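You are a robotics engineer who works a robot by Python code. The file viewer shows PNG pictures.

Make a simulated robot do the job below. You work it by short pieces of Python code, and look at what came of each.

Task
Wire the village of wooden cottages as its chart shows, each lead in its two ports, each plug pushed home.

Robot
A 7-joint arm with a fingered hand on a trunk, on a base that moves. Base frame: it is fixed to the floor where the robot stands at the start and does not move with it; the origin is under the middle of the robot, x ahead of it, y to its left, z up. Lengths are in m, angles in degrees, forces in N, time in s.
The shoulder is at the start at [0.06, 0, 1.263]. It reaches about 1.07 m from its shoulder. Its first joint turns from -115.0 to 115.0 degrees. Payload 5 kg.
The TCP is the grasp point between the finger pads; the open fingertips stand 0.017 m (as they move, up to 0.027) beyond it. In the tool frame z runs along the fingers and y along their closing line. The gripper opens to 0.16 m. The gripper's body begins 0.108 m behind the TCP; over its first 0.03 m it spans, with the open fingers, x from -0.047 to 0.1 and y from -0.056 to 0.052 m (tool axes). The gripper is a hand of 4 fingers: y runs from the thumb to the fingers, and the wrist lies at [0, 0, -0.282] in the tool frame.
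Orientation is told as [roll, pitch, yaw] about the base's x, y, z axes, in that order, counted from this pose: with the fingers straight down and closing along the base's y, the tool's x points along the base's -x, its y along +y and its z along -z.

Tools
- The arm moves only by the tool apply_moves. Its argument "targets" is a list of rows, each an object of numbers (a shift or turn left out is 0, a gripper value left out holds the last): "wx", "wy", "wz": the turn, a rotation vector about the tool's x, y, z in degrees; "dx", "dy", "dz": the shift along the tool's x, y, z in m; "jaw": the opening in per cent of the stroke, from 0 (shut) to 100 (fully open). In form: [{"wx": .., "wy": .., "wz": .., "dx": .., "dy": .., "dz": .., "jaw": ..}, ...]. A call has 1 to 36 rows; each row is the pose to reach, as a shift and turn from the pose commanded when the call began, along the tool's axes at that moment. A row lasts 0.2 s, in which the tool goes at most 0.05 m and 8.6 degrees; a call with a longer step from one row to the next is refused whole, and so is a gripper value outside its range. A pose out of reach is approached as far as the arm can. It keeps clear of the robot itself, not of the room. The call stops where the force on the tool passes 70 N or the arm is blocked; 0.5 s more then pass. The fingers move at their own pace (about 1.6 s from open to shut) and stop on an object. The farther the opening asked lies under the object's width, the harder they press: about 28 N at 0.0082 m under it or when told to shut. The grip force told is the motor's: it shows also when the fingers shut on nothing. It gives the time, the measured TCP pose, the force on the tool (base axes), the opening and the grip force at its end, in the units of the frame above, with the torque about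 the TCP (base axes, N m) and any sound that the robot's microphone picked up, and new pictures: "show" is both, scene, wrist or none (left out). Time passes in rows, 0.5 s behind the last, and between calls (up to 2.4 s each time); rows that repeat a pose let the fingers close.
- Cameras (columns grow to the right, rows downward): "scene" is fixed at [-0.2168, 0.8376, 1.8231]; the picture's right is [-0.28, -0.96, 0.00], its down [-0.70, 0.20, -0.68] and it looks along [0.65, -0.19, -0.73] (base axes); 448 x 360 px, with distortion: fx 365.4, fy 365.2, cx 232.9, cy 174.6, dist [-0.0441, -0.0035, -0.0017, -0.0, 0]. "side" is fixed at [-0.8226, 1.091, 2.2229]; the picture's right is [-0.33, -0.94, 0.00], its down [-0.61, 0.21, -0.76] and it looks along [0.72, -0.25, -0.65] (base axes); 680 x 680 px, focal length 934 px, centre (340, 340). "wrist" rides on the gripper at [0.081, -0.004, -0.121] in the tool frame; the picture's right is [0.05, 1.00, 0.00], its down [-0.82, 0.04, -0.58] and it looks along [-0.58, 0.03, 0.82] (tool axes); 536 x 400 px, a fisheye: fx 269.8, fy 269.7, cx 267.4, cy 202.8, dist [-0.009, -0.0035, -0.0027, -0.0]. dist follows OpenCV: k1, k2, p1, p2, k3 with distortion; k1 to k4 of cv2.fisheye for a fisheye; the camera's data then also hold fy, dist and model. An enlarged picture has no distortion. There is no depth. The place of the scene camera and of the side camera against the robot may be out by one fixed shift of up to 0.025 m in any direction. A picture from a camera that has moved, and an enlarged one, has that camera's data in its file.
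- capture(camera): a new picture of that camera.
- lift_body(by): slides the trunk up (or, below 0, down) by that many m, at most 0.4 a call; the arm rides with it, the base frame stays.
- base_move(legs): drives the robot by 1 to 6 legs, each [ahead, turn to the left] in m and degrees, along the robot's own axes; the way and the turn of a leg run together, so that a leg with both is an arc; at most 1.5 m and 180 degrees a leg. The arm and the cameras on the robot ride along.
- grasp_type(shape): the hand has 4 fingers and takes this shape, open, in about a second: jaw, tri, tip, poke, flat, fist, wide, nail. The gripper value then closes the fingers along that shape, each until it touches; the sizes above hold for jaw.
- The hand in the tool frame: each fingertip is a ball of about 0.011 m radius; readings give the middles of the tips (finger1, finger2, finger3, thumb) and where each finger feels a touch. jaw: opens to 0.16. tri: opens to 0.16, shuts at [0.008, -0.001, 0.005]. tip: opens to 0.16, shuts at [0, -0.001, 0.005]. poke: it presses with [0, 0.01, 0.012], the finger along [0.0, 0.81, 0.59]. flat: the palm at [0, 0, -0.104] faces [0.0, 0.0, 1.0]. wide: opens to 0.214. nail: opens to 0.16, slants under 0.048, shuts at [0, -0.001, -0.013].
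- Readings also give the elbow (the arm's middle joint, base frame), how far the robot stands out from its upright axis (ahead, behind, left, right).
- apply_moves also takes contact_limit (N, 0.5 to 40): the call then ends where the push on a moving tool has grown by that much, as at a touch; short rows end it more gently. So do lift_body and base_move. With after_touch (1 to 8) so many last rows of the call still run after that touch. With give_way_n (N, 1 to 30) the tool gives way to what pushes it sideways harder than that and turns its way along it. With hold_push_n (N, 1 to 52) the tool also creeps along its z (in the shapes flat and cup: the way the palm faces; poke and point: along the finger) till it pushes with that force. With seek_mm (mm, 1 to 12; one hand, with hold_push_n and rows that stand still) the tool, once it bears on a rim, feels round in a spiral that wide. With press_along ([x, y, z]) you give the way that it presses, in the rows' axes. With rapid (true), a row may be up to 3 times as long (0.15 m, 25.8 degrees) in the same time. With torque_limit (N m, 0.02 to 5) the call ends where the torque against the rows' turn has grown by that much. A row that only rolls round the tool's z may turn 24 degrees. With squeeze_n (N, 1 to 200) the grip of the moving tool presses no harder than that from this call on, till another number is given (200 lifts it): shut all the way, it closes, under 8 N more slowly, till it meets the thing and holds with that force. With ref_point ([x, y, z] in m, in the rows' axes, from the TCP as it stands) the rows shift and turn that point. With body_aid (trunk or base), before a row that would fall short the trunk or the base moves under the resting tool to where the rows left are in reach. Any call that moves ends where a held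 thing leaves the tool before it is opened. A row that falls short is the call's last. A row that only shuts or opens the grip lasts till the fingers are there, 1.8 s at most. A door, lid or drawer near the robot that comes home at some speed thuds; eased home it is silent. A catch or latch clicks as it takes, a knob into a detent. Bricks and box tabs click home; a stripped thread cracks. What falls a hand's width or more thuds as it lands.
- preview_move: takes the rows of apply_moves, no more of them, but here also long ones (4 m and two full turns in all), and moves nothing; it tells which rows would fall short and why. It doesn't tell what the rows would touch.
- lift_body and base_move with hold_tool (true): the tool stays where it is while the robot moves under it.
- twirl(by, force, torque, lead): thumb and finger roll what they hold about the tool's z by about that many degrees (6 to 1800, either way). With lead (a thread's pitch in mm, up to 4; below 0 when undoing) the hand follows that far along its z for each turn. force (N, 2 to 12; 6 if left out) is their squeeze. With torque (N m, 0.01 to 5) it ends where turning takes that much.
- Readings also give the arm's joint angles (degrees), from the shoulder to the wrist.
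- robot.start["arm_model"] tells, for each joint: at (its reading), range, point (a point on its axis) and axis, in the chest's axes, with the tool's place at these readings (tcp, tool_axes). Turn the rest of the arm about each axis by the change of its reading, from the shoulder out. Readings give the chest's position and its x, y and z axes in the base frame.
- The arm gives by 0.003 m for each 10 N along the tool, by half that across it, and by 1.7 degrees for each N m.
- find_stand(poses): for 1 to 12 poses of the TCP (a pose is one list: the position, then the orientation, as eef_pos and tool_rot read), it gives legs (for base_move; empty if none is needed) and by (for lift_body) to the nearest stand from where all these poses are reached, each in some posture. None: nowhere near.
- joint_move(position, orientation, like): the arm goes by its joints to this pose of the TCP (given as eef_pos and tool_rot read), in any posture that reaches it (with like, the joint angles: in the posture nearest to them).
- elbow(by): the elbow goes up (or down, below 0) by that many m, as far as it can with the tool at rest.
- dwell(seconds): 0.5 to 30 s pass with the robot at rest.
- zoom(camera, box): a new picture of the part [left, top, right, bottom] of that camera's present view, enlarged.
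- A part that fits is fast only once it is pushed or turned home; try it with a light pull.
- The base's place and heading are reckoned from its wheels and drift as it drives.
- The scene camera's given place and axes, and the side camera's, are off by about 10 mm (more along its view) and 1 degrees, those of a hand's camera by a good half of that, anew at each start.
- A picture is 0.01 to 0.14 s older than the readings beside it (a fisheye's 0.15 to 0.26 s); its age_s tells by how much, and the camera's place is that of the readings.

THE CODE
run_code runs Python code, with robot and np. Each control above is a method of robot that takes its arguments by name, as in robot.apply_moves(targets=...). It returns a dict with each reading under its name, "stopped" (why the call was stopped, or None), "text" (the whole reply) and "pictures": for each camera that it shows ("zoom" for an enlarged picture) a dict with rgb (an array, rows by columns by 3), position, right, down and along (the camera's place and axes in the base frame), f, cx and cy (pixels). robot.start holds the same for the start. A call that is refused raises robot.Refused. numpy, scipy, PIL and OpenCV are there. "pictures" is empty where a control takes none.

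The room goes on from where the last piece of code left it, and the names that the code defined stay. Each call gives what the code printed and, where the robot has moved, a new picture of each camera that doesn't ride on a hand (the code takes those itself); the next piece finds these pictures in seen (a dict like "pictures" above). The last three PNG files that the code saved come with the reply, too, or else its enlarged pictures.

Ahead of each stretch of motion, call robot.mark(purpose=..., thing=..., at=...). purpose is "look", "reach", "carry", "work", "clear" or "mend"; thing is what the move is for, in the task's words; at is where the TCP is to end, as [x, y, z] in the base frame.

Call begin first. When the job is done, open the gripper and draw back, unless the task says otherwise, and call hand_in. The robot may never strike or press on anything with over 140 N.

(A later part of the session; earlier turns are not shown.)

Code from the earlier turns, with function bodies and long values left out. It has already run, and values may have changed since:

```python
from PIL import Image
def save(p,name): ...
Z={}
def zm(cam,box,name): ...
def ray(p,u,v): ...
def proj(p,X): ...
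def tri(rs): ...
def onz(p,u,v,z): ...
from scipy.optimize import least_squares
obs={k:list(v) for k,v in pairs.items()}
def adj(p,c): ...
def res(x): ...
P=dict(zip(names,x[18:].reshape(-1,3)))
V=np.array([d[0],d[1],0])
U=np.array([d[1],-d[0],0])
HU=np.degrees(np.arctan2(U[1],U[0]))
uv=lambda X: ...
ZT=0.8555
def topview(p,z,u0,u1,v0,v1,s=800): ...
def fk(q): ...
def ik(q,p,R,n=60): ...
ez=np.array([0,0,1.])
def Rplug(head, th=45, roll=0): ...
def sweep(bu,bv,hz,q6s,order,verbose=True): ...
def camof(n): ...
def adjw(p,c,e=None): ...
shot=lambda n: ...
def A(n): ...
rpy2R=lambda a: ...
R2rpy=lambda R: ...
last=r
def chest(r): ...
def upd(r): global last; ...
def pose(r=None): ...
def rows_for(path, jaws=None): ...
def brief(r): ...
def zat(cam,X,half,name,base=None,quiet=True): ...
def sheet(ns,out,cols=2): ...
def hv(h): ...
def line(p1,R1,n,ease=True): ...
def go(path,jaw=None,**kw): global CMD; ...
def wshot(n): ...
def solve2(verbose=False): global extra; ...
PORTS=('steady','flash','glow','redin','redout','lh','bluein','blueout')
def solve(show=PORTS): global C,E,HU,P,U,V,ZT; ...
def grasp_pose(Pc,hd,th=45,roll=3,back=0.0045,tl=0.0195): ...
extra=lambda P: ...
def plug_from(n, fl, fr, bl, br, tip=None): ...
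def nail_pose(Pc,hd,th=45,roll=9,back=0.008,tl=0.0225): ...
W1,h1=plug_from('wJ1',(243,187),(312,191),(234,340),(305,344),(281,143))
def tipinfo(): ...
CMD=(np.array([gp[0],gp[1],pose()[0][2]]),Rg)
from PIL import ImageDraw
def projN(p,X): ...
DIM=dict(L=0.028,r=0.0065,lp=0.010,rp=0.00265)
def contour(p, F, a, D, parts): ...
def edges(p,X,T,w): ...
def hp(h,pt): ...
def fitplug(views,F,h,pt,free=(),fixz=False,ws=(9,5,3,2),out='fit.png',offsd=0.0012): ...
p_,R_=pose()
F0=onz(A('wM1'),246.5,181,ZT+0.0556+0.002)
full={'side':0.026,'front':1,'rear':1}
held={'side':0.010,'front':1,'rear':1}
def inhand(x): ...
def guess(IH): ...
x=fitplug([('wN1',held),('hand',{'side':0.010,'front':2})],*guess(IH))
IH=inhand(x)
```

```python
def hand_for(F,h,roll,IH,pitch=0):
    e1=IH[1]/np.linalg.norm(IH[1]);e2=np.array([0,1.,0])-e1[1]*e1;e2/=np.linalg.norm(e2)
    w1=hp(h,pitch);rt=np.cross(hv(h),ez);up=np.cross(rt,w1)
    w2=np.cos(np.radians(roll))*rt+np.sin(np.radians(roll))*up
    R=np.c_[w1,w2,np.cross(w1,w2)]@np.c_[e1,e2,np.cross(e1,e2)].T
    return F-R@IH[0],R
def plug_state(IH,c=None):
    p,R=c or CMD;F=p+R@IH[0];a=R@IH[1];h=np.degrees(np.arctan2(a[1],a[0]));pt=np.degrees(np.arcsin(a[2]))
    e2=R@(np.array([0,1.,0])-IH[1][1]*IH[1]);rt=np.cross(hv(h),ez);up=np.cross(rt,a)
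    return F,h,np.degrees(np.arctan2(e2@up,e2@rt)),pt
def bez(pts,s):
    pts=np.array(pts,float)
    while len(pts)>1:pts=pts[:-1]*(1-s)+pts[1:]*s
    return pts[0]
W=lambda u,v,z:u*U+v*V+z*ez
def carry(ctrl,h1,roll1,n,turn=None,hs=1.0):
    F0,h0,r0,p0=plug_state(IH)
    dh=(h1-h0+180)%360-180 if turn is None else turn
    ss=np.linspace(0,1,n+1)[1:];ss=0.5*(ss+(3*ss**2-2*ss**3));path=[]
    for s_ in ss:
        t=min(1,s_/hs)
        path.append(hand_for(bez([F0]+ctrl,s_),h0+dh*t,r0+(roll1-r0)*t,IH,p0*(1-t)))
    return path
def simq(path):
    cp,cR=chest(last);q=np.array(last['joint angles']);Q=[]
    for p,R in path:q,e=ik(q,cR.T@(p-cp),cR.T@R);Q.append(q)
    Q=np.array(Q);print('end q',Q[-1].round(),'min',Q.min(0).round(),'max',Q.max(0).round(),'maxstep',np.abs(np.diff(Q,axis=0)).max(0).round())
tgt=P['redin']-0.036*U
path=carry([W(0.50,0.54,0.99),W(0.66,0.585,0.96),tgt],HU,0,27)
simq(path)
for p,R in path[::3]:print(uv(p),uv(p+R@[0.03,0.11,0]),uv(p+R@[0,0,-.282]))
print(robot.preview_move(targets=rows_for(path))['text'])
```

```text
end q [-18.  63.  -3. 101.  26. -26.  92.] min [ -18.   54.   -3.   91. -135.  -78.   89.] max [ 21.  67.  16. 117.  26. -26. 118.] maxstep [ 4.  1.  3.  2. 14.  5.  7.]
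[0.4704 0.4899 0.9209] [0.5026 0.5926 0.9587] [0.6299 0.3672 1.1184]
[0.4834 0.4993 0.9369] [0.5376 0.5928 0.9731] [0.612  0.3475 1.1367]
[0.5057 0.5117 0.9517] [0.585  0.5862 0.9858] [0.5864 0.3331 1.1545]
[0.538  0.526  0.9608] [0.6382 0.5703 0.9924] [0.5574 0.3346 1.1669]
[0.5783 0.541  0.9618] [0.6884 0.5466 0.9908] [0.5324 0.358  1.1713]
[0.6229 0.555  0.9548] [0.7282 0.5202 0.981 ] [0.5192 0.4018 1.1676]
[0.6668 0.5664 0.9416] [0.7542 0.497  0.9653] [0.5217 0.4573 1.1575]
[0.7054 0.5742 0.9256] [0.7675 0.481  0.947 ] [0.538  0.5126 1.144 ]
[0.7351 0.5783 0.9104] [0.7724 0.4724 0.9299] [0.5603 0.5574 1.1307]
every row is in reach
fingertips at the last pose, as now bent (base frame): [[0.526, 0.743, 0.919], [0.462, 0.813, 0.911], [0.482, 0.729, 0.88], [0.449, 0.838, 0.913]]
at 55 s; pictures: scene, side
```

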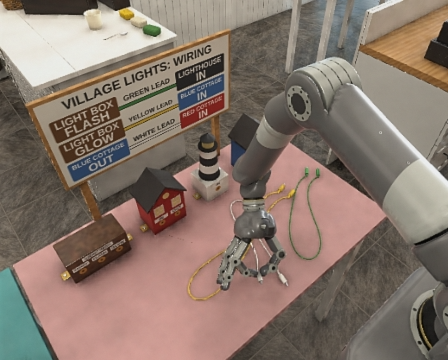

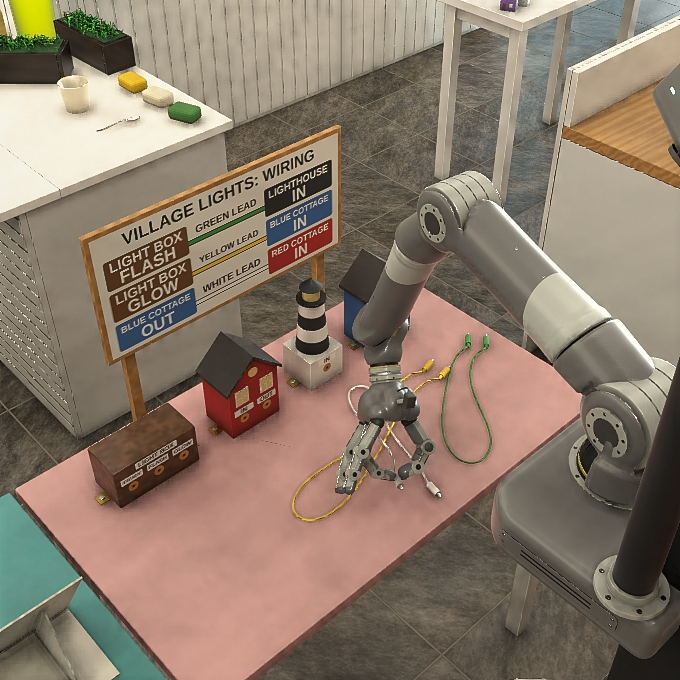

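```python
tgt=P['redin']-0.042*U
path=carry([W(0.50,0.54,0.99),W(0.65,0.585,0.95),tgt],HU,0,28,hs=0.92)
r=go(path);tipinfo()
wshot('wO');zat('wrist',P['redin']-0.028*U,80,'wO1','wO');zat('side',P['redin']-0.03*U,45,'hand');zat('scene',P['redin']-0.03*U,38,'s_hand')
sheet(['wO','wO1'],'sh.png');save(Z['hand'],'hand.png');save(Z['s_hand'],'s_hand.png')
```

```text
t 61.4 stop None uvz [0.7422 0.5794 0.9016] rot [0.0, 38.2, -156.6] F(uvz) [-0.4 -0.1 -0.2] open 0.0027 grip 7.1 q [-13.7, 62.9, 1.4, 101.9, 30.0, -27.8, 85.6]
  cmd [0.7428 0.5796 0.9023] tips [[0.03, 0.0933, 0.0043], [0.0006, 0.0107, -0.0113], [-0.0287, 0.0953, 0.005], [0.0006, -0.0163, -0.0145]]
   {'touch': [None, [-0.0035, 0.0042, -0.0007], None, [-0.0031, -0.007, -0.0024]], "joints allow a turn about the tool's z of": [160.0, -250.0]}
 tips z-ZT [np.float64(0.0575), np.float64(0.0515), np.float64(0.0206), np.float64(0.0541)]
 touch z-ZT [None, np.float64(0.0407), None, np.float64(0.0423)]
at 61 s; pictures: scene, side, sh.png, hand.png, s_hand.png
```

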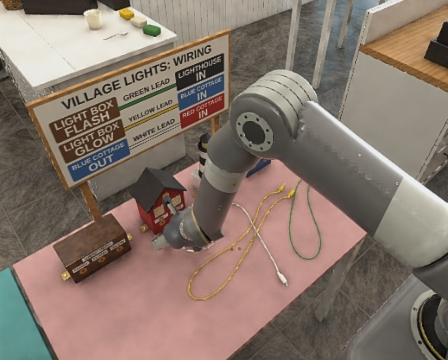

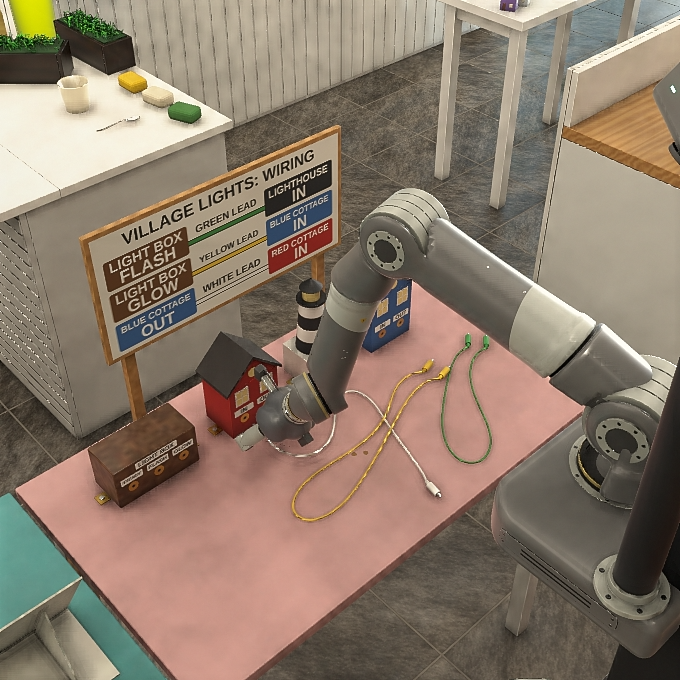

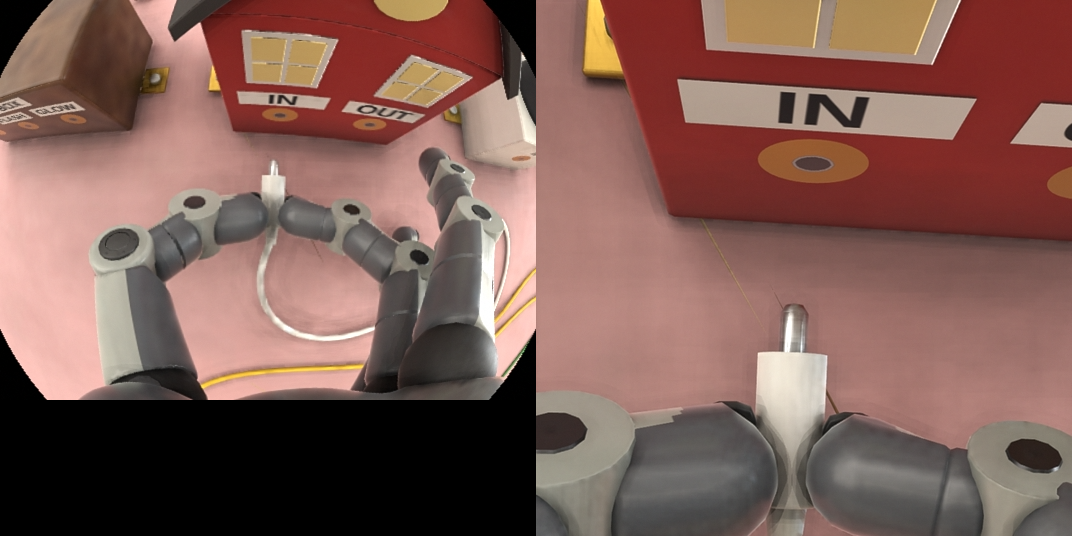

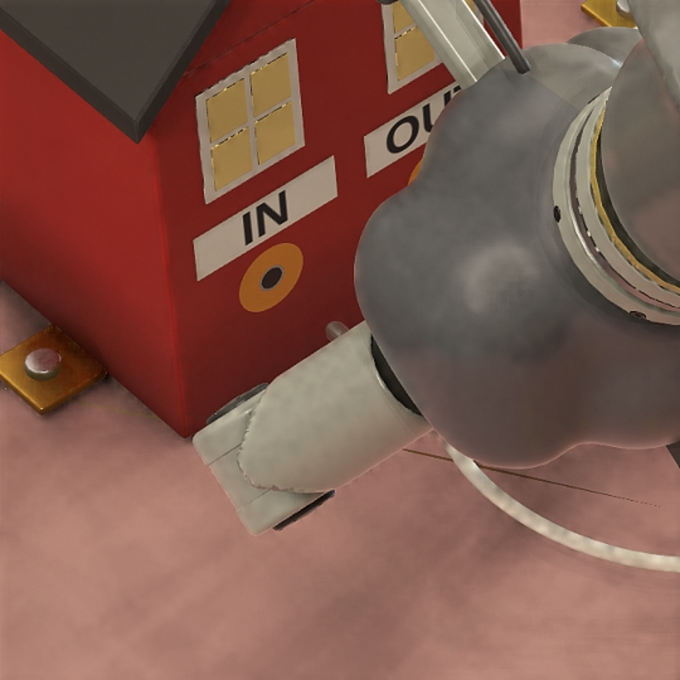

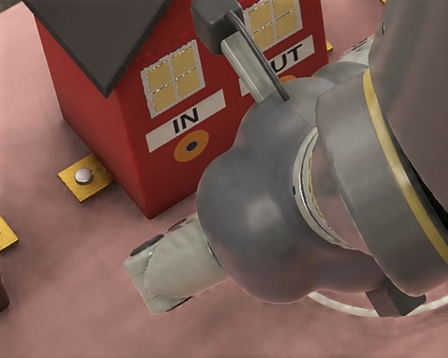

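```python
def ring_pts(Pc,r,n=40):
    t=np.linspace(0,2*np.pi,n,endpoint=False)
    return Pc+r*(np.cos(t)[:,None]*V+np.sin(t)[:,None]*ez),-np.sin(t)[:,None]*V+np.cos(t)[:,None]*ez
def fitring(n,Pc,r,fix='r',ws=(8,4,2),px=None):
    cam=A(n)
    if px is not None:
        o,d=ray(cam,*px);Pc=o+d*((Pc-o)@d)
    dist=np.linalg.norm(Pc-cam['position']);x=np.r_[Pc,r]
    for w in ws:
        e,nn,g=edges(cam,*ring_pts(x[:3],x[3]),w)
        def res(x):
            rr=list(((projN(cam,ring_pts(x[:3],x[3])[0])-e)*nn).sum(1)/0.4)
            rr.append((x[3]-r)/1e-6 if fix=='r' else (np.linalg.norm(x[:3]-cam['position'])-dist)/1e-5)
            return np.array(rr)
        s=least_squares(res,x,x_scale=1e-3,loss='cauchy');x=s.x
    px=projN(cam,x[None,:3])[0]
    print(n,'ring',uv(x[:3]),'r',x[3].round(5),'px',px.round(2),'cost',round(s.cost,1));return x[:3],x[3],px
for n,k in[('red','redin'),('red','redout'),('box','glow'),('box','flash'),('blue','lh'),('blue','bluein'),('wB2','redin'),('wB3','lh'),('wA2','redin')]:
    fitring(n,P[k],0.011,fix='d')
print(proj(A('wO1'),P['redin']))
zat('wrist',P['redin'],45,'wO2','wO');zat('wrist',guess(IH)[0]-0.008*U,55,'wO3','wO')
fitring('wO1',P['redin'],0.011,px=(277,161))
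x=fitplug([('wO3',held)],*guess(IH));IH2=inhand(x);print(uv(x[:3]))
print('tip in side',proj(A('hand'),x[:3]+0.009*hp(*x[3:5])),'port in side',proj(A('hand'),P['redin']))
sheet(['wO2','_wO3'],'sh.png')
```

```text
red ring [0.7972 0.581  0.8983] r 0.01058 px [329.97 557.61] cost 1.8
red ring [0.7974 0.5246 0.8982] r 0.01055 px [462.77 476.25] cost 1.1
box ring [0.7975 0.7277 0.8979] r 0.01058 px [504.86 364.2 ] cost 1.8
box ring [0.7975 0.7839 0.8977] r 0.01058 px [384.65 437.85] cost 1.6
blue ring [0.7971 0.3622 0.8988] r 0.01047 px [235.94 463.69] cost 1.1
blue ring [0.7974 0.1994 0.8986] r 0.01055 px [486.26 310.28] cost 1.4
wB2 ring [0.7974 0.581  0.8984] r 0.01056 px [307.14 214.02] cost 0.6
wB3 ring [0.7972 0.362  0.899 ] r 0.01048 px [268.03 248.72] cost 1.0
wA2 ring [0.7974 0.5809 0.8984] r 0.01056 px [339.63 171.97] cost 2.1
[270.9205 145.6992]
wO1 ring [0.7962 0.5794 0.8927] r 0.011 px [277.15 162.61] cost 0.8
fit [0.46746, 0.82985, 0.89868, 23.47833, -8.51979] sd [0.0002 0.0001 0.0004 0.3699 1.5956] cost 8.0 39
in hand: front [ 0.0076 -0.0023  0.0097] axis [ 0.6856 -0.0014  0.728 ] tilt 46.7 yaw -0.1
[0.7541 0.5818 0.8987]
tip in side [349.944  350.8598] port in side [270.8738 278.0584]
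at 61 s; pictures: wO3.png, fit.png, sh.png
```

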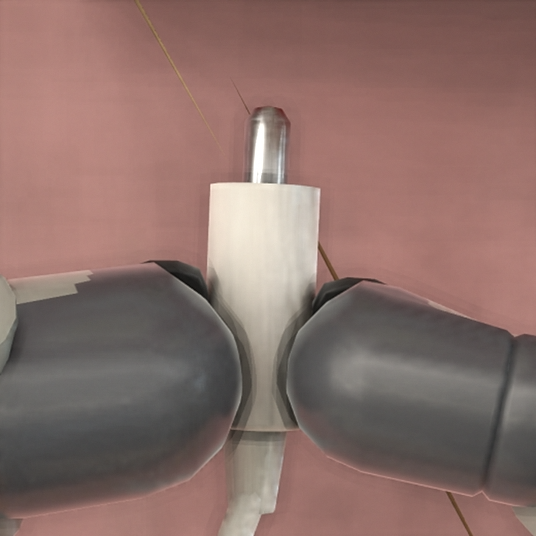

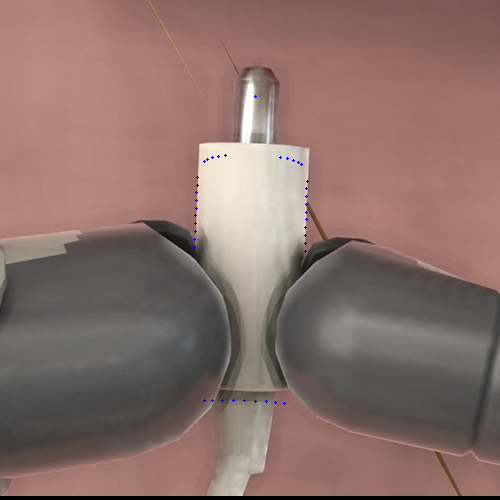

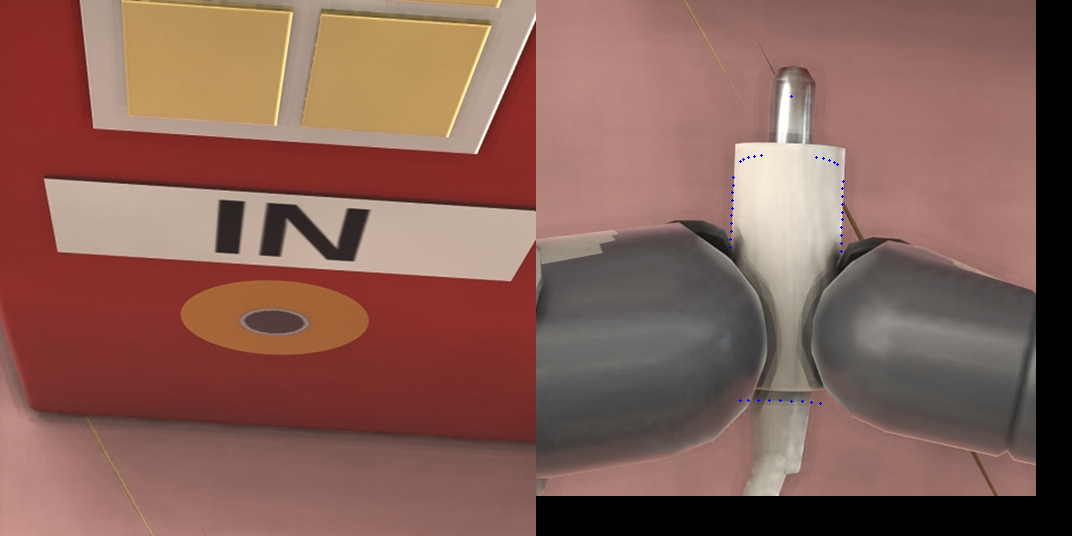

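```python
RR=0.01055
Pr,_,px=fitring('wO2',P['redin'],RR,px=(275,317.5))
obs['redin'].append(('wO2',*px))
zat('wrist',P['redout'],45,'wO4','wO');zat('wrist',P['glow'],45,'wO5','wO');zat('wrist',P['lh'],30,'wO6','wO')
sheet(['wO4','wO5','wO6'],'sh.png',3)
def fitheld(n,px=None,parts=None,**kw):
    F,h,pt=guess(IH)
    if px is not None:
        o,d=ray(A(n),*px);F=o+d*((F-o)@d)
    return fitplug([(n,parts or held)],F,h,pt,ws=(12,8,4,2),**kw)
x=fitheld('wO3',(265.5,186));IH2=inhand(x);print(uv(x[:3]))
print('tip in side',proj(A('hand'),x[:3]+0.009*hp(*x[3:5])))
```

```text
wO2 ring [0.7939 0.5798 0.8986] r 0.01055 px [274.53 320.01] cost 2.3
fit [0.4699, 0.83096, 0.90013, 23.78058, 6.70011] sd [0.     0.     0.0003 0.2002 0.9696] cost 2.7 39
in hand: front [ 0.0106 -0.0023  0.0102] axis [ 0.8526 -0.0066  0.5225] tilt 31.5 yaw -0.4
[0.7568 0.5818 0.9001]
tip in side [342.1443 335.1927]
at 61 s; pictures: wO6.png, sh.png, fit.png
```

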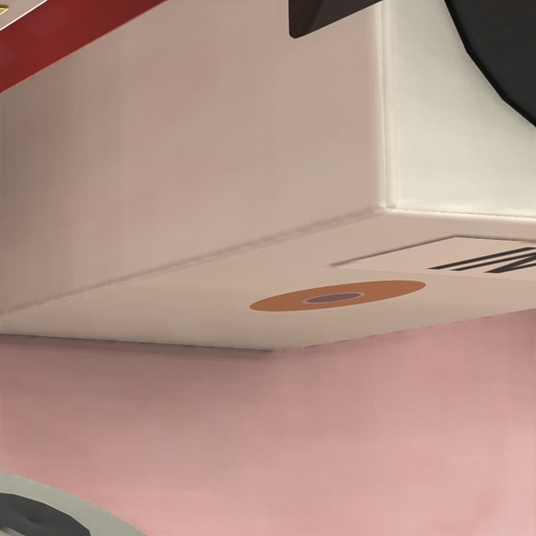

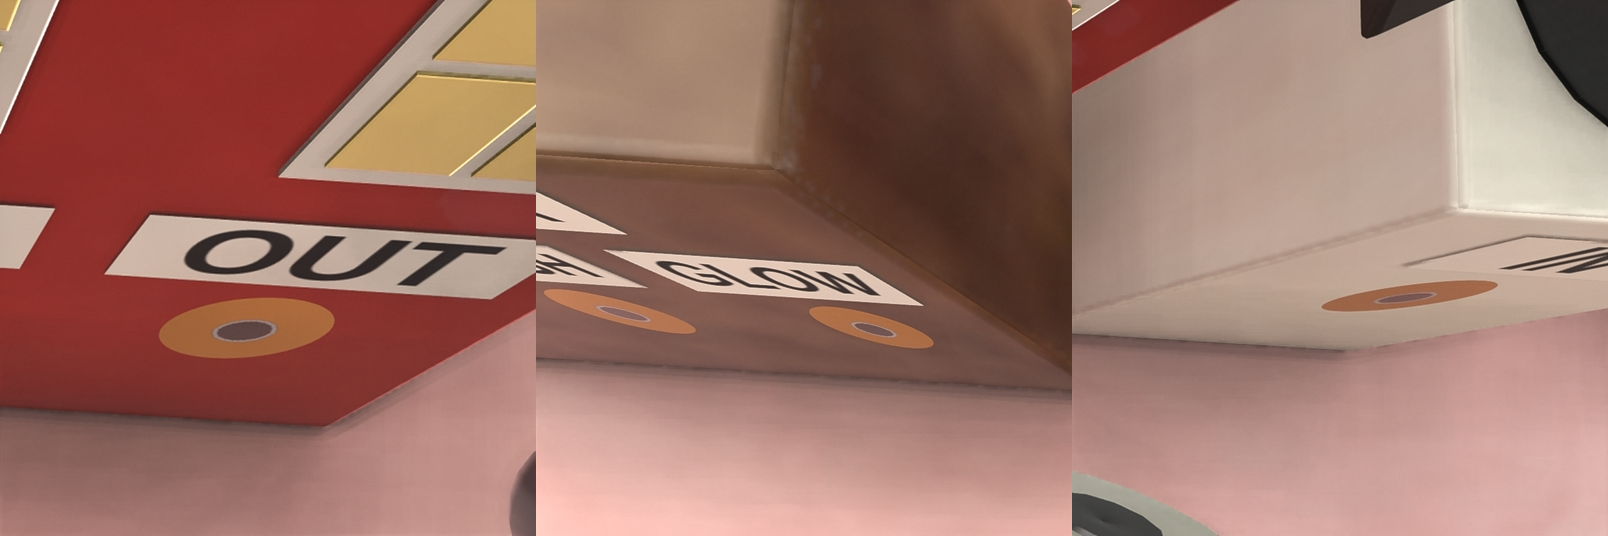

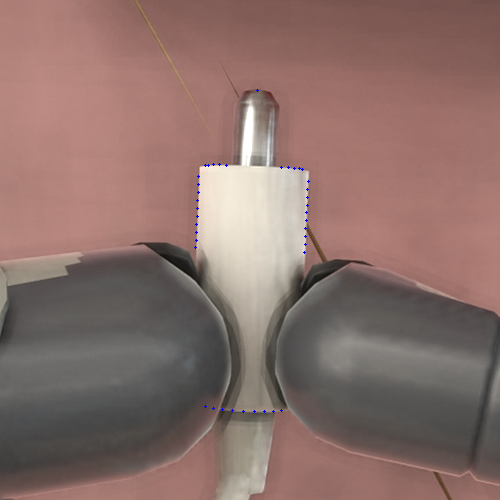

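```python
IH=IH2
for n,k,px in[('wO4','redout',(246,328)),('wO5','glow',(335,327)),('wO5','flash',(84,311.5)),('wO6','lh',(337,296))]:
    _,_,q=fitring(n,P[k],RR,px=px,fix='d');obs[k].append((n,*q))
obs['redbr'].append(('wO4',329,428));obs['lhtl'].append(('wO6',384,209));obs['lhbl'].append(('wO6',275,351))
solve(PORTS+('redbr','lhtl','lhbl'))
Pr,_,px=fitring('wO2',P['redin'],RR)
x=fitheld('wO3',(265.5,186),out=None);IH=inhand(x);print(uv(x[:3]),'head-HU',x[3]-HU)
print('tip in side',proj(A('hand'),x[:3]+0.009*hp(*x[3:5])),proj(A('hand'),P['redin']))
def onu(n,px,u):
    o,d=ray(A(n),*px);return o+d*(u-o@U)/(d@U)
uf=P['redin']@U
print('red apex',uv(tri([ray(A('red'),381,190),ray(A('wA2'),305,460)])[0]),'eave R',uv(tri([ray(A('red'),553,237),ray(A('wA2'),72,295)])[0]))
```

```text
wO4 ring [0.7943 0.5229 0.8977] r 0.01063 px [244.41 330.04] cost 2.8
wO5 ring [0.7945 0.7281 0.8971] r 0.01063 px [338.26 328.83] cost 1.6
wO5 ring [0.7944 0.7846 0.8972] r 0.01063 px [ 88.29 313.01] cost 2.2
wO6 ring [0.7935 0.3607 0.8995] r 0.01047 px [332.81 296.9 ] cost 2.3
cost 186.0 HU 22.89 ZT 0.8607 wrist [-0.0043 -0.002   0.0004] [ 0.4606 -0.271  -0.1986]
steady [0.7938 0.8386 0.898 ] [1.6 1.1 1.4] [(0.0, 0.0), (-0.1, -0.1)]
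flash [0.7938 0.7826 0.8979] [1.2 1.  1.2] [(0.2, 0.0), (0.3, 0.2), (0.1, -0.0)]
glow [0.7937 0.7266 0.8981] [1.  0.9 1.2] [(0.2, 0.2), (0.1, 0.0), (0.0, -0.1)]
redin [0.7936 0.5809 0.8982] [0.8 0.7 1.2] [(-0.4, 0.0), (-0.1, 0.2), (-0.1, 0.1)]
redout [0.7936 0.525  0.8982] [0.7 0.7 1.1] [(0.2, -0.1), (0.0, -0.4), (0.1, -0.1)]
lh [0.7935 0.3634 0.8982] [0.8 0.9 1.1] [(-0.0, 0.1), (0.2, -0.0), (0.2, 0.1)]
bluein [0.7936 0.2018 0.898 ] [1.3 1.3 1.3] [(-0.0, -0.0), (0.2, 0.6), (0.0, 0.2)]
blueout [0.794  0.1453 0.898 ] [2.  1.5 1.6] [(0.1, -0.1), (-0.4, 0.2)]
lhtl [0.7939 0.408  0.9334] [0.9 0.9 1.1] [(-0.8, 0.4), (0.3, 1.1), (-0.1, 0.6)]
lhbl [0.7895 0.4087 0.8648] [2.4 1.  2.8] [(-0.9, -2.4), (-0.9, -1.0), (-311.0, -8.2)]
redbr [0.7938 0.4942 0.8601] [0.8 0.8 1.3] [(1.5, -0.2), (-0.5, 2.0), (0.3, 0.3)]
wO2 ring [0.7944 0.5808 0.8963] r 0.01055 px [274.53 320.03] cost 3.7
fit [0.47081, 0.8315, 0.89798, 23.78557, 6.80592] sd [0.     0.     0.0003 0.2004 0.9749] cost 3.0 39
in hand: front [ 0.0101 -0.0025  0.0125] axis [ 0.8536 -0.0067  0.5209] tilt 31.4 yaw -0.4
[0.7572 0.5829 0.898 ] head-HU 0.8935856424985573
tip in side [330.0498 335.2235] [270.6988 277.9858]
red apex [0.7876 0.5524 1.0457] eave R [0.7866 0.4853 0.9831]
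at 61 s; pictures: none, as the robot has not moved
```

```python
obs['lhbl'].pop()
solve(PORTS+('redbr',))
Pr,_,px=fitring('wO2',P['redin'],RR)
x=fitheld('wO3',(265.5,186),out=None);IH=inhand(x);print(uv(x[:3]),'head-HU',x[3]-HU)
for n,k in[('red','redin'),('box','glow'),('wB2','redin'),('wO2','redin'),('wO4','redout')]:fitring(n,P[k],RR,fix='d')
print('tip in side',proj(A('hand'),x[:3]+0.009*hp(*x[3:5])),proj(A('hand'),P['redin']))
Image.fromarray(np.asarray(Z['hand']['rgb']).astype('uint8')).crop((230,230,400,400)).resize((680,680),Image.BICUBIC).save('c.png')
```

```text
cost 17.6 HU 22.89 ZT 0.8596 wrist [-0.0045 -0.0022  0.    ] [ 0.4075 -0.2405 -0.1931]
steady [0.794  0.8389 0.8982] [1.6 1.1 1.3] [(0.0, 0.0), (-0.1, -0.1)]
flash [0.794  0.7828 0.8981] [1.2 1.  1. ] [(0.2, 0.0), (0.3, 0.2), (0.1, 0.0)]
glow [0.7939 0.7268 0.8983] [1.  0.9 1. ] [(0.2, 0.2), (0.1, 0.0), (0.1, -0.1)]
redin [0.7938 0.581  0.8984] [0.8 0.7 1. ] [(-0.3, -0.1), (-0.1, 0.1), (-0.1, 0.1)]
redout [0.7938 0.5251 0.8985] [0.7 0.7 1. ] [(0.3, -0.2), (-0.0, -0.4), (0.1, -0.2)]
lh [0.7935 0.3634 0.8987] [0.8 0.9 0.9] [(-0.1, 0.1), (0.2, -0.0), (0.0, -0.0)]
bluein [0.7939 0.2017 0.8982] [1.3 1.3 1.1] [(-0.0, -0.1), (0.2, 0.6), (0.0, 0.2)]
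blueout [0.7942 0.1453 0.8982] [1.9 1.5 1.5] [(0.1, -0.1), (-0.4, 0.2)]
redbr [0.7942 0.494  0.8598] [0.8 0.8 1. ] [(0.8, -0.8), (-1.4, 1.5), (-0.2, -0.3)]
wO2 ring [0.7944 0.5809 0.8969] r 0.01055 px [274.51 320.04] cost 2.6
fit [0.47083, 0.83163, 0.89846, 23.75549, 6.73059] sd [0.     0.     0.0003 0.2017 0.9744] cost 3.0 39
in hand: front [ 0.0104 -0.0026  0.0122] axis [ 0.8529 -0.0062  0.522 ] tilt 31.5 yaw -0.4
[0.7573 0.583  0.8985] head-HU 0.8630784044731783
red ring [0.7938 0.581  0.8985] r 0.01052 px [329.98 557.6 ] cost 1.6
box ring [0.7939 0.7268 0.8982] r 0.01052 px [504.89 364.2 ] cost 1.8
wB2 ring [0.7939 0.581  0.8985] r 0.0105 px [307.13 214.01] cost 0.6
wO2 ring [0.7938 0.581  0.8984] r 0.01044 px [274.51 320.04] cost 2.6
wO4 ring [0.7937 0.5251 0.8985] r 0.01045 px [244.45 330.04] cost 2.9
tip in side [330.09   334.7694] [270.8163 277.9278]
at 61 s; pictures: c.png
```

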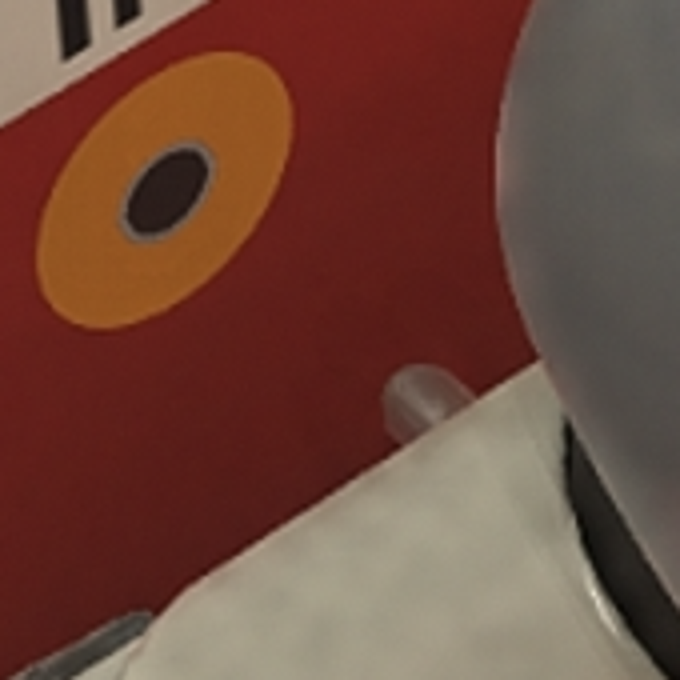

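```python
DIM.update(L=0.02835,r=0.00645,lp=0.009);RR=0.01045
x=fitheld('wO3',(265.5,186),out=None);IH=inhand(x);print(uv(x[:3]))
# the arm sags a little from its commanded pose: keep that offset
def sag():return CMD[0]-pose()[0]
tgt=P['redin']-0.015*U
p1,R1=hand_for(tgt,HU-2,-3,IH)
r=go(line(p1+sag(),R1,5),jaw=0,squeeze_n=8,contact_limit=4);tipinfo()
def look(tag,port,px=None):
    wshot(tag);F=guess(IH)[0]
    zat('wrist',F-0.003*U,58,tag+'1',tag);zat('side',port,30,'hand')
    x=fitheld(tag+'1',px,out=None);sheet(['_'+tag+'1',tag+'1','hand'],'sh.png',3)
    return x
x=look('wP',P['redin']);IH2=inhand(x);print(uv(x[:3]),x[3]-HU)
Pr,_,px=fitring('wP1',P['redin'],RR)
```

```text
fit [0.47057, 0.8316, 0.90001, 23.79763, 6.66726] sd [0.     0.     0.0003 0.2007 0.9763] cost 2.8 39
in hand: front [ 0.0112 -0.0027  0.0108] axis [ 0.8523 -0.0069  0.523 ] tilt 31.5 yaw -0.4
[0.757 0.583 0.9  ]
t 62.9 stop None uvz [0.762  0.579  0.9021] rot [-3.4, 31.7, -161.1] F(uvz) [ 0.4 -0.4 -1. ] open 0.0034 grip 3.7 q [-14.0, 63.1, -1.2, 94.7, 29.8, -11.8, 81.4]
  cmd [0.7641 0.579  0.9024] tips [[0.03, 0.1059, -0.0013], [-0.0003, 0.012, -0.0113], [-0.0307, 0.1062, -0.0013], [0.0006, -0.0163, -0.0145]]
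   {'touch': [None, [-0.0035, 0.004, -0.0032], None, [-0.0017, -0.0083, -0.002]], "joints allow a turn about the tool's z of": [160.0, -330.0]}
 tips z-ZT [np.float64(0.054), np.float64(0.0513), np.float64(0.0221), np.float64(0.0559)]
 touch z-ZT [None, np.float64(0.0431), None, np.float64(0.0437)]
fit [0.49092, 0.83741, 0.89926, 21.8108, -0.53479] sd [0.0001 0.     0.0002 0.215  1.1559] cost 3.2 39
in hand: front [ 0.012  -0.002   0.0109] axis [ 0.8448 -0.0191  0.5348] tilt 32.3 yaw -1.1
[0.778  0.5805 0.8993] -1.081611368497402
wP1 ring [0.7961 0.5818 0.8835] r 0.01045 px [262.32 116.35] cost 29.0
at 63 s; pictures: scene, side, wP.png, wP1.png, hand.png
```

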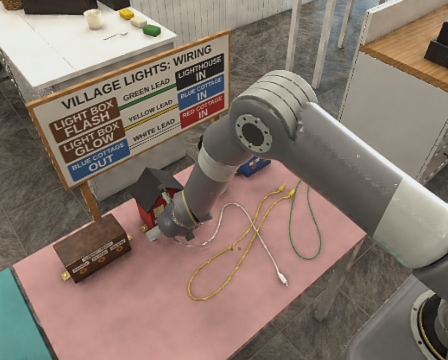

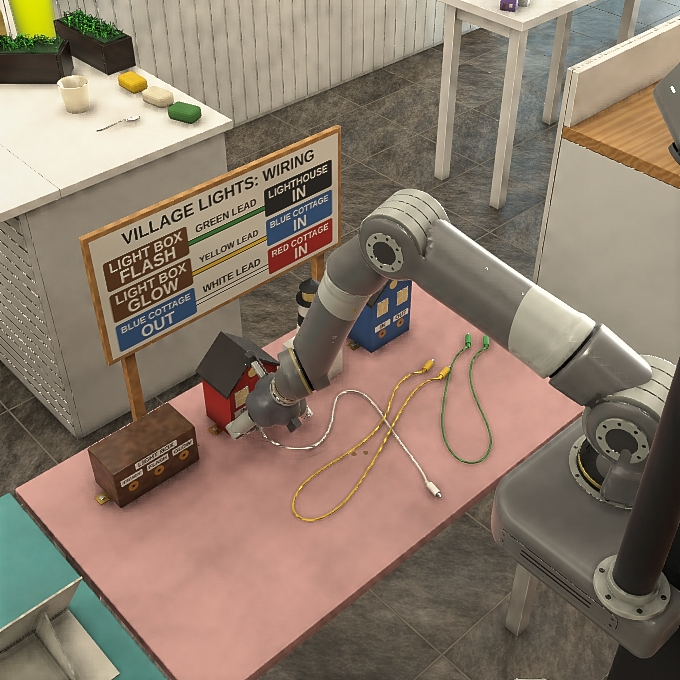

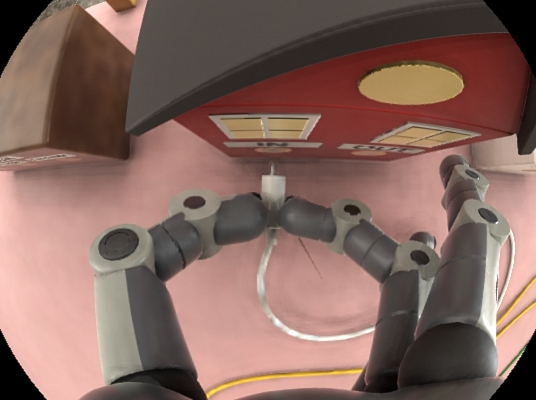

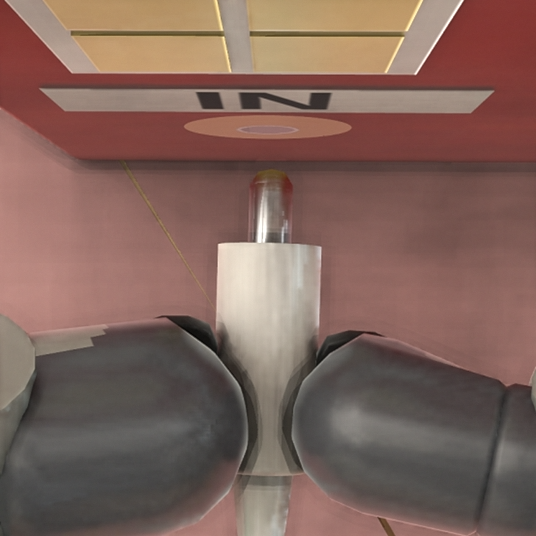

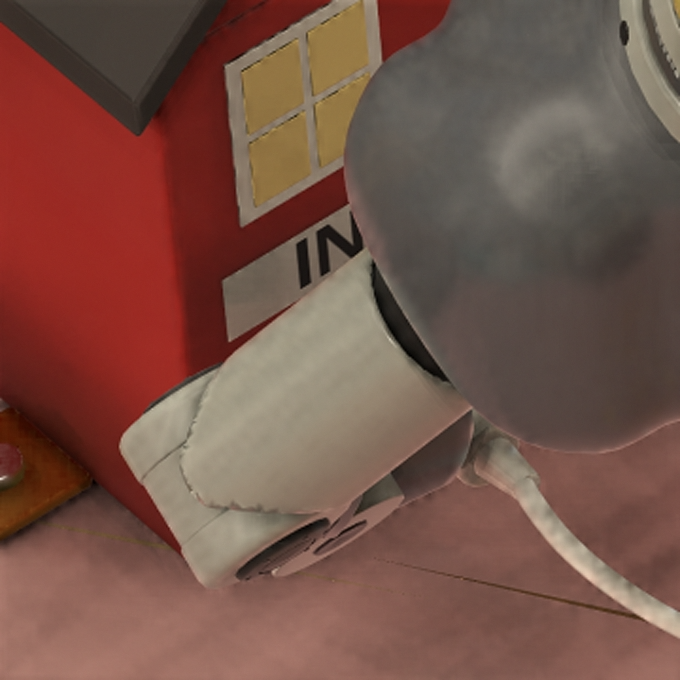

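```python
IH=IH2
c=A('wP1');o,d1=ray(c,184,126.5);_,d2=ray(c,352,127);dist=2*RR/np.linalg.norm(d1-d2);Pr=o+dist*(d1+d2)/2;print('ring',uv(Pr))
Pr=onz(c,268,127,P['redin'][2]);print(uv(Pr))
robot.mark(purpose='work',thing='white lead plug: push home in red cottage IN',at=list(map(float,hand_for(Pr,HU-1,-3,IH)[0])))
sg=sag()
path=[]
for g in(0.012,0.009,0.007,0.005,0.003,0.001,-0.001,-0.003):
    p1,R1=hand_for(Pr-g*U,HU-0.7,-3,IH);path.append((p1+sg,R1))
r=go(path,contact_limit=5);tipinfo()
print('gap',(Pr-guess(IH)[0])@U)
x=look('wQ',P['redin']);IH2=inhand(x);print(uv(x[:3]),x[3]-HU);sheet(['wQ','wQ1'],'sh.png')
```

```text
ring [0.7926 0.5809 0.8987]
[0.7926 0.5809 0.8984]
t 65.0 stop None uvz [0.7808 0.5785 0.901 ] rot [-3.4, 32.2, -160.8] F(uvz) [-4.3 -0.1  1. ] open 0.0039 grip 7.2 q [-14.1, 64.6, -1.8, 91.3, 29.6, -10.1, 80.5]
  cmd [0.7816 0.5793 0.9014] tips [[0.03, 0.1026, -0.0002], [-0.0003, 0.012, -0.0113], [-0.0297, 0.1023, 0.0012], [0.0006, -0.0163, -0.0145]]
   {'touch': [[0.0359, 0.0837, -0.0273], [-0.0057, 0.004, -0.0022], None, [-0.0059, -0.0084, -0.0024]], "joints allow a turn about the tool's z of": [170.0, -340.0]}
 tips z-ZT [np.float64(0.0524), np.float64(0.0502), np.float64(0.0194), np.float64(0.0548)]
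 touch z-ZT [np.float64(0.0794), np.float64(0.04), None, np.float64(0.0407)]
gap -0.004248972505370617
fit [0.50766, 0.84417, 0.89982, 22.98099, -13.79889] sd [0.0004 0.0002 0.0017 0.4977 3.4011] cost 2.9 39
in hand: front [ 0.0121 -0.0021  0.0092] axis [ 0.6929 -0.0213  0.7207] tilt 46.1 yaw -1.2
[0.7961 0.5802 0.8998] 0.08858197878374341
at 66 s; pictures: scene, side, wQ1.png, hand.png, sh.png
```

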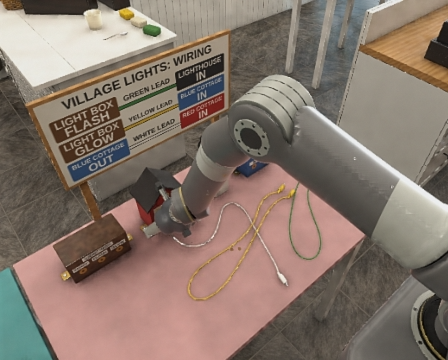

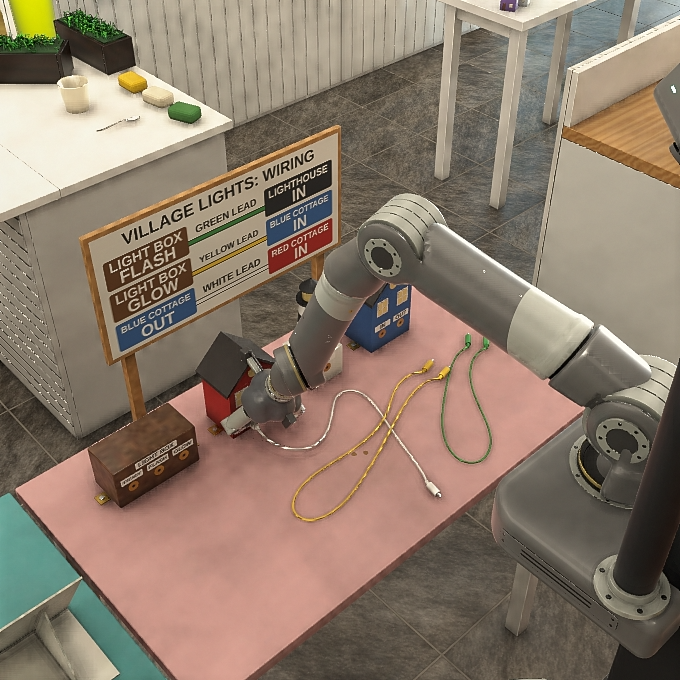

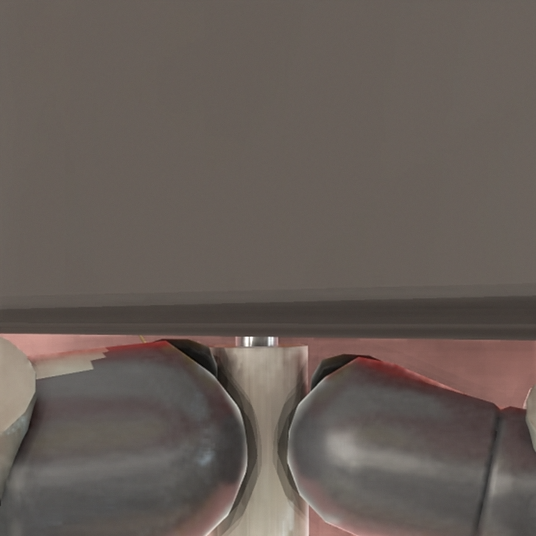

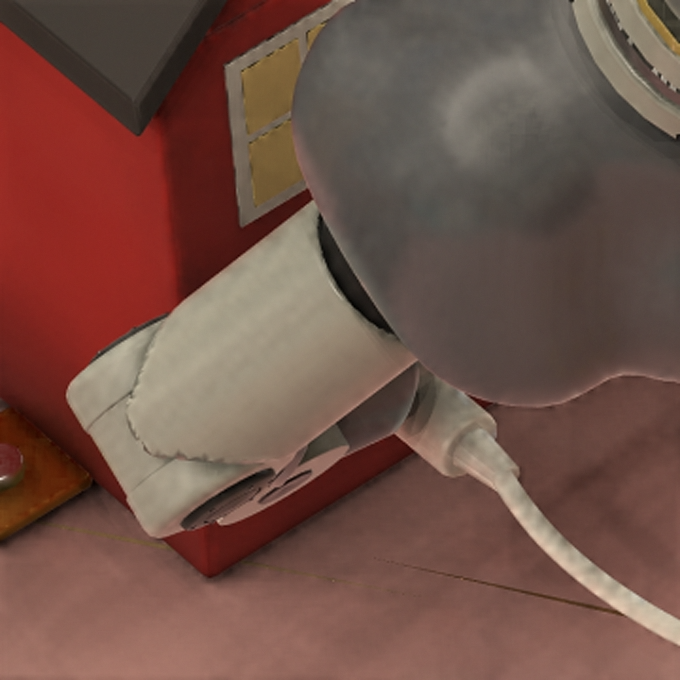

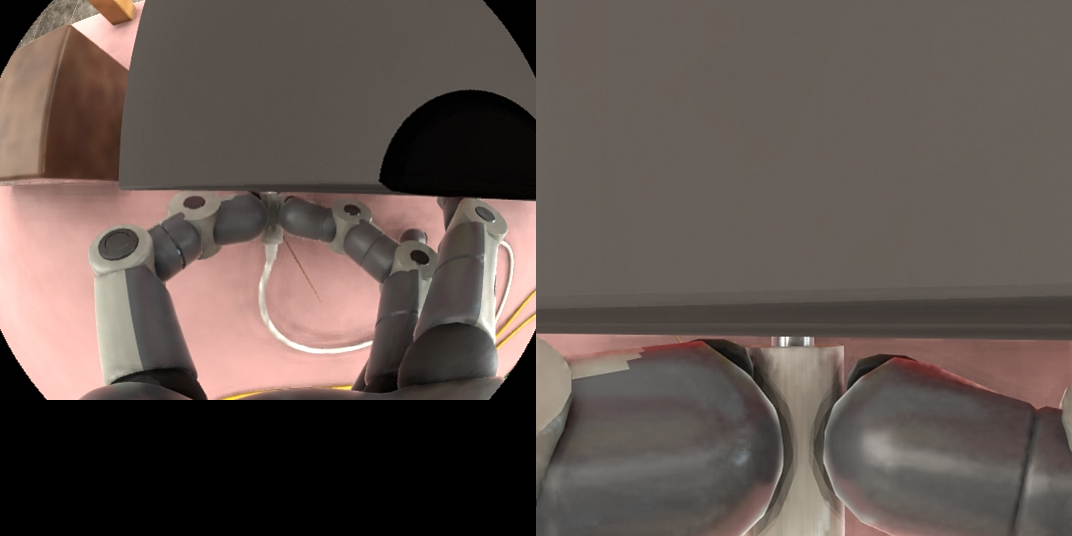

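```python
zat('wrist',P['redin']-0.025*U,58,'wQ2','wQ');zat('scene',P['redin']-0.02*U,38,'s_hand')
print(proj(A('hand'),P['redin']),[proj(A('hand'),P['redin']-g*U).round(1) for g in(0.009,0.0284,0.0374)])
print(uv(onz(A('wQ1'),259,347,0.8984)))
sheet(['wQ2','s_hand'],'sh.png')
```

```text
[338.2346 337.5834] [array([370.3, 364.7]), array([440. , 423.8]), array([472.6, 451.4])]
[0.7853 0.5805 0.8984]
at 66 s; pictures: wQ2.png, s_hand.png, sh.png
```

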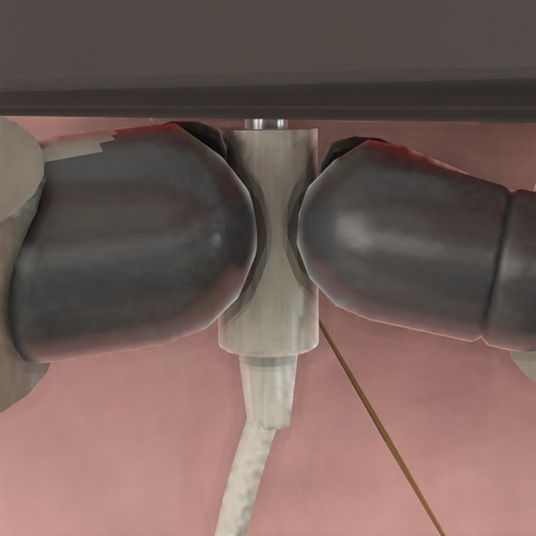

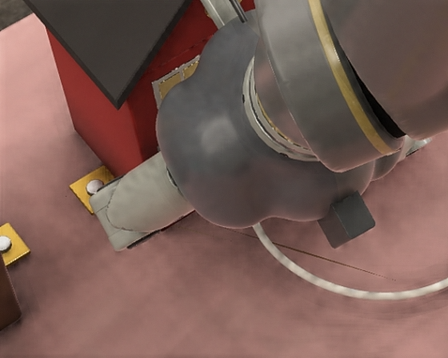

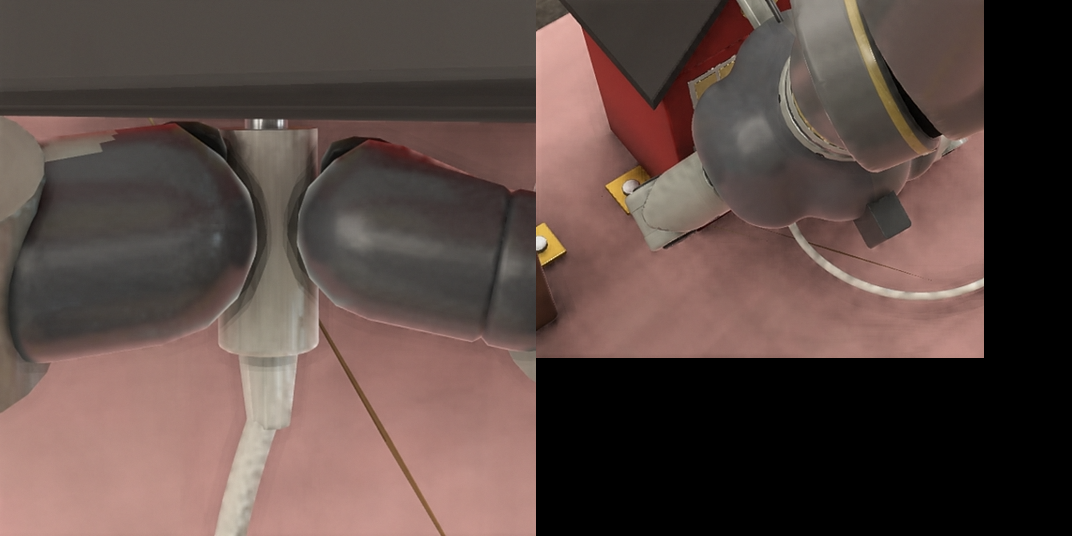

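```python
def contour(p,F,a,D,parts):
    v=p['position']-F;vp=v-(v@a)*a;dist=np.linalg.norm(vp);e1=vp/dist;e2=np.cross(a,e1);X=[];T=[]
    def side(r,ss,sgs=(1,-1)):
        c=r/dist;s_=np.sqrt(1-c*c)
        for sg in sgs:
            for s in ss:X.append(F+s*a+r*(c*e1+sg*s_*e2));T.append(a)
    def rim(s,r,angs):
        for t in np.radians(angs):X.append(F+s*a+r*(np.cos(t)*e1+np.sin(t)*e2));T.append(-np.sin(t)*e1+np.cos(t)*e2)
    if 'side' in parts:side(D['r'],-np.linspace(0.0015,parts['side'],10))
    for s0,s1,sgs in parts.get('segs',[]):side(D['r'],-np.linspace(s0,s1,8),sgs)
    if 'pin' in parts:side(D['rp'],np.linspace(parts['pin'],D['lp']-0.003,3))
    if 'front' in parts:rim(-0.0002,D['r']-0.0002,np.r_[np.linspace(-65,-30,5),np.linspace(30,65,5)] if parts['front']==1 else np.linspace(-160,160,21))
    if 'rear' in parts:rim(-D['L']+0.0002,D['r']-0.0002,np.linspace(-45,45,9) if parts['rear']==1 else np.linspace(*parts['rear'],12))
    return np.array(X),np.array(T)
F0=onz(A('wQ2'),268,129,0.8984)
x=fitplug([('wQ2',{'segs':[(0.022,0.027,(1,-1)),(0.001,0.004,(1,-1))],'front':1,'rear':1}),('hand',{'segs':[(0.019,0.027,(1,-1))],'rear':(100,260)})],F0,HU,0,offsd=0.0003,ws=(6,4,2))
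print(uv(x[:3]),x[3]-HU,'tip',uv(x[:3]+0.0094*hp(*x[3:5])));IH2=inhand(x)
```

```text
fit [0.49772, 0.84054, 0.89576, 23.70528, -0.17201, 0.00259, -1e-05, 7e-05] sd [0.0001 0.     0.0003 0.0712 0.7706] cost 17.8 82
[0.7855 0.5807 0.8958] 0.8128670987416733 tip [0.7949 0.5809 0.8957]
in hand: front [ 0.001  -0.0021  0.007 ] axis [ 0.842  -0.0468  0.5375] tilt 32.6 yaw -2.7
at 66 s; pictures: fit.png
```

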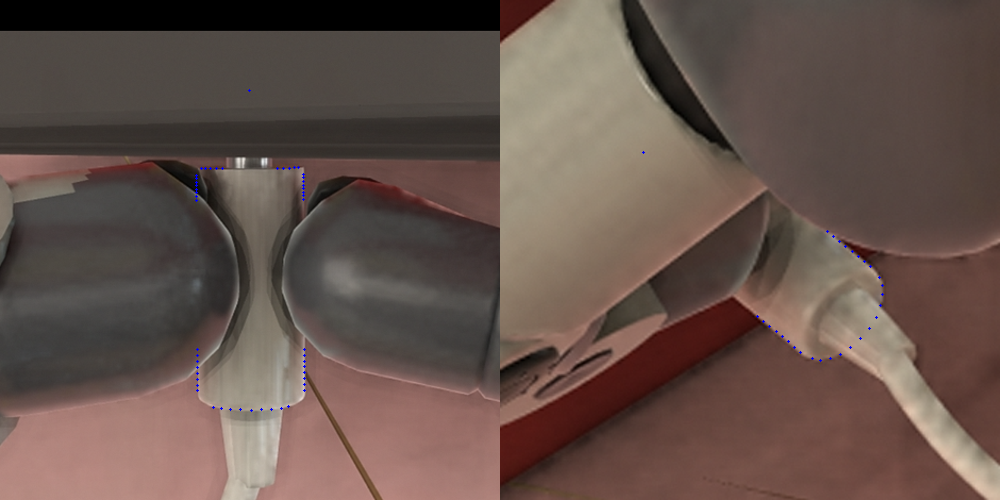

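```python
r=go([CMD]*3,jaw=0,squeeze_n=22);tipinfo()
zat('side',P['redin'],30,'h0');wshot('wR');zat('wrist',P['redin']-0.025*U,58,'wR1','wR')
p0,R0c=CMD
r=go([(p0+d*U+0.001*ez,R0c) for d in(0.0005,0.0015,0.0025,0.0035,0.0035)],contact_limit=14);tipinfo()
zat('side',P['redin'],30,'hand');wshot('wS');zat('wrist',P['redin']-0.025*U,58,'wS1','wS')
sheet(['h0','hand'],'sh.png');sheet(['wR1','wS1'],'sh2.png')
```

```text
t 66.7 stop None uvz [0.7815 0.5777 0.9019] rot [-3.6, 32.3, -161.2] F(uvz) [-3.4 -2.4  0.4] open 0.0016 grip 21.8 q [-13.9, 64.5, -1.7, 91.4, 29.7, -10.3, 80.7]
  cmd [0.7816 0.5793 0.9014] tips [[0.0298, 0.1004, 0.0025], [-0.001, 0.0101, -0.0116], [-0.0296, 0.0961, 0.004], [0.0001, -0.0168, -0.0136]]
   {'mean force': [-2.03, -3.4, 0.29], 'touch': [[0.0352, 0.083, -0.0254], [-0.0069, 0.0037, -0.002], None, [-0.0047, -0.0087, -0.0011]], "joints allow a turn about the tool's z of": [170.0, -340.0]}
 tips z-ZT [np.float64(0.0508), np.float64(0.051), np.float64(0.018), np.float64(0.0547)]
 touch z-ZT [np.float64(0.0781), np.float64(0.0401), None, np.float64(0.0411)]
t 67.9 stop None uvz [0.782  0.5777 0.9014] rot [-3.7, 32.4, -161.6] F(uvz) [-8.5 -1.2 -0.4] open 0.0016 grip 21.4 q [-14.0, 64.6, -1.8, 91.2, 29.9, -9.9, 80.7]
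  cmd [0.7851 0.5793 0.9024] tips [[0.0298, 0.1004, 0.0025], [-0.001, 0.0101, -0.0116], [-0.0302, 0.0947, 0.0033], [0.0001, -0.0168, -0.0136]]
   {'touch': [[0.0357, 0.0822, -0.0261], [-0.0056, 0.0043, -0.0021], None, [-0.0046, -0.0093, -0.0015]], "joints allow a turn about the tool's z of": [170.0, -340.0]}
 tips z-ZT [np.float64(0.0502), np.float64(0.0505), np.float64(0.0176), np.float64(0.0542)]
 touch z-ZT [np.float64(0.0784), np.float64(0.0403), None, np.float64(0.0411)]
at 68 s; pictures: scene, side, wS1.png, sh.png, sh2.png
```

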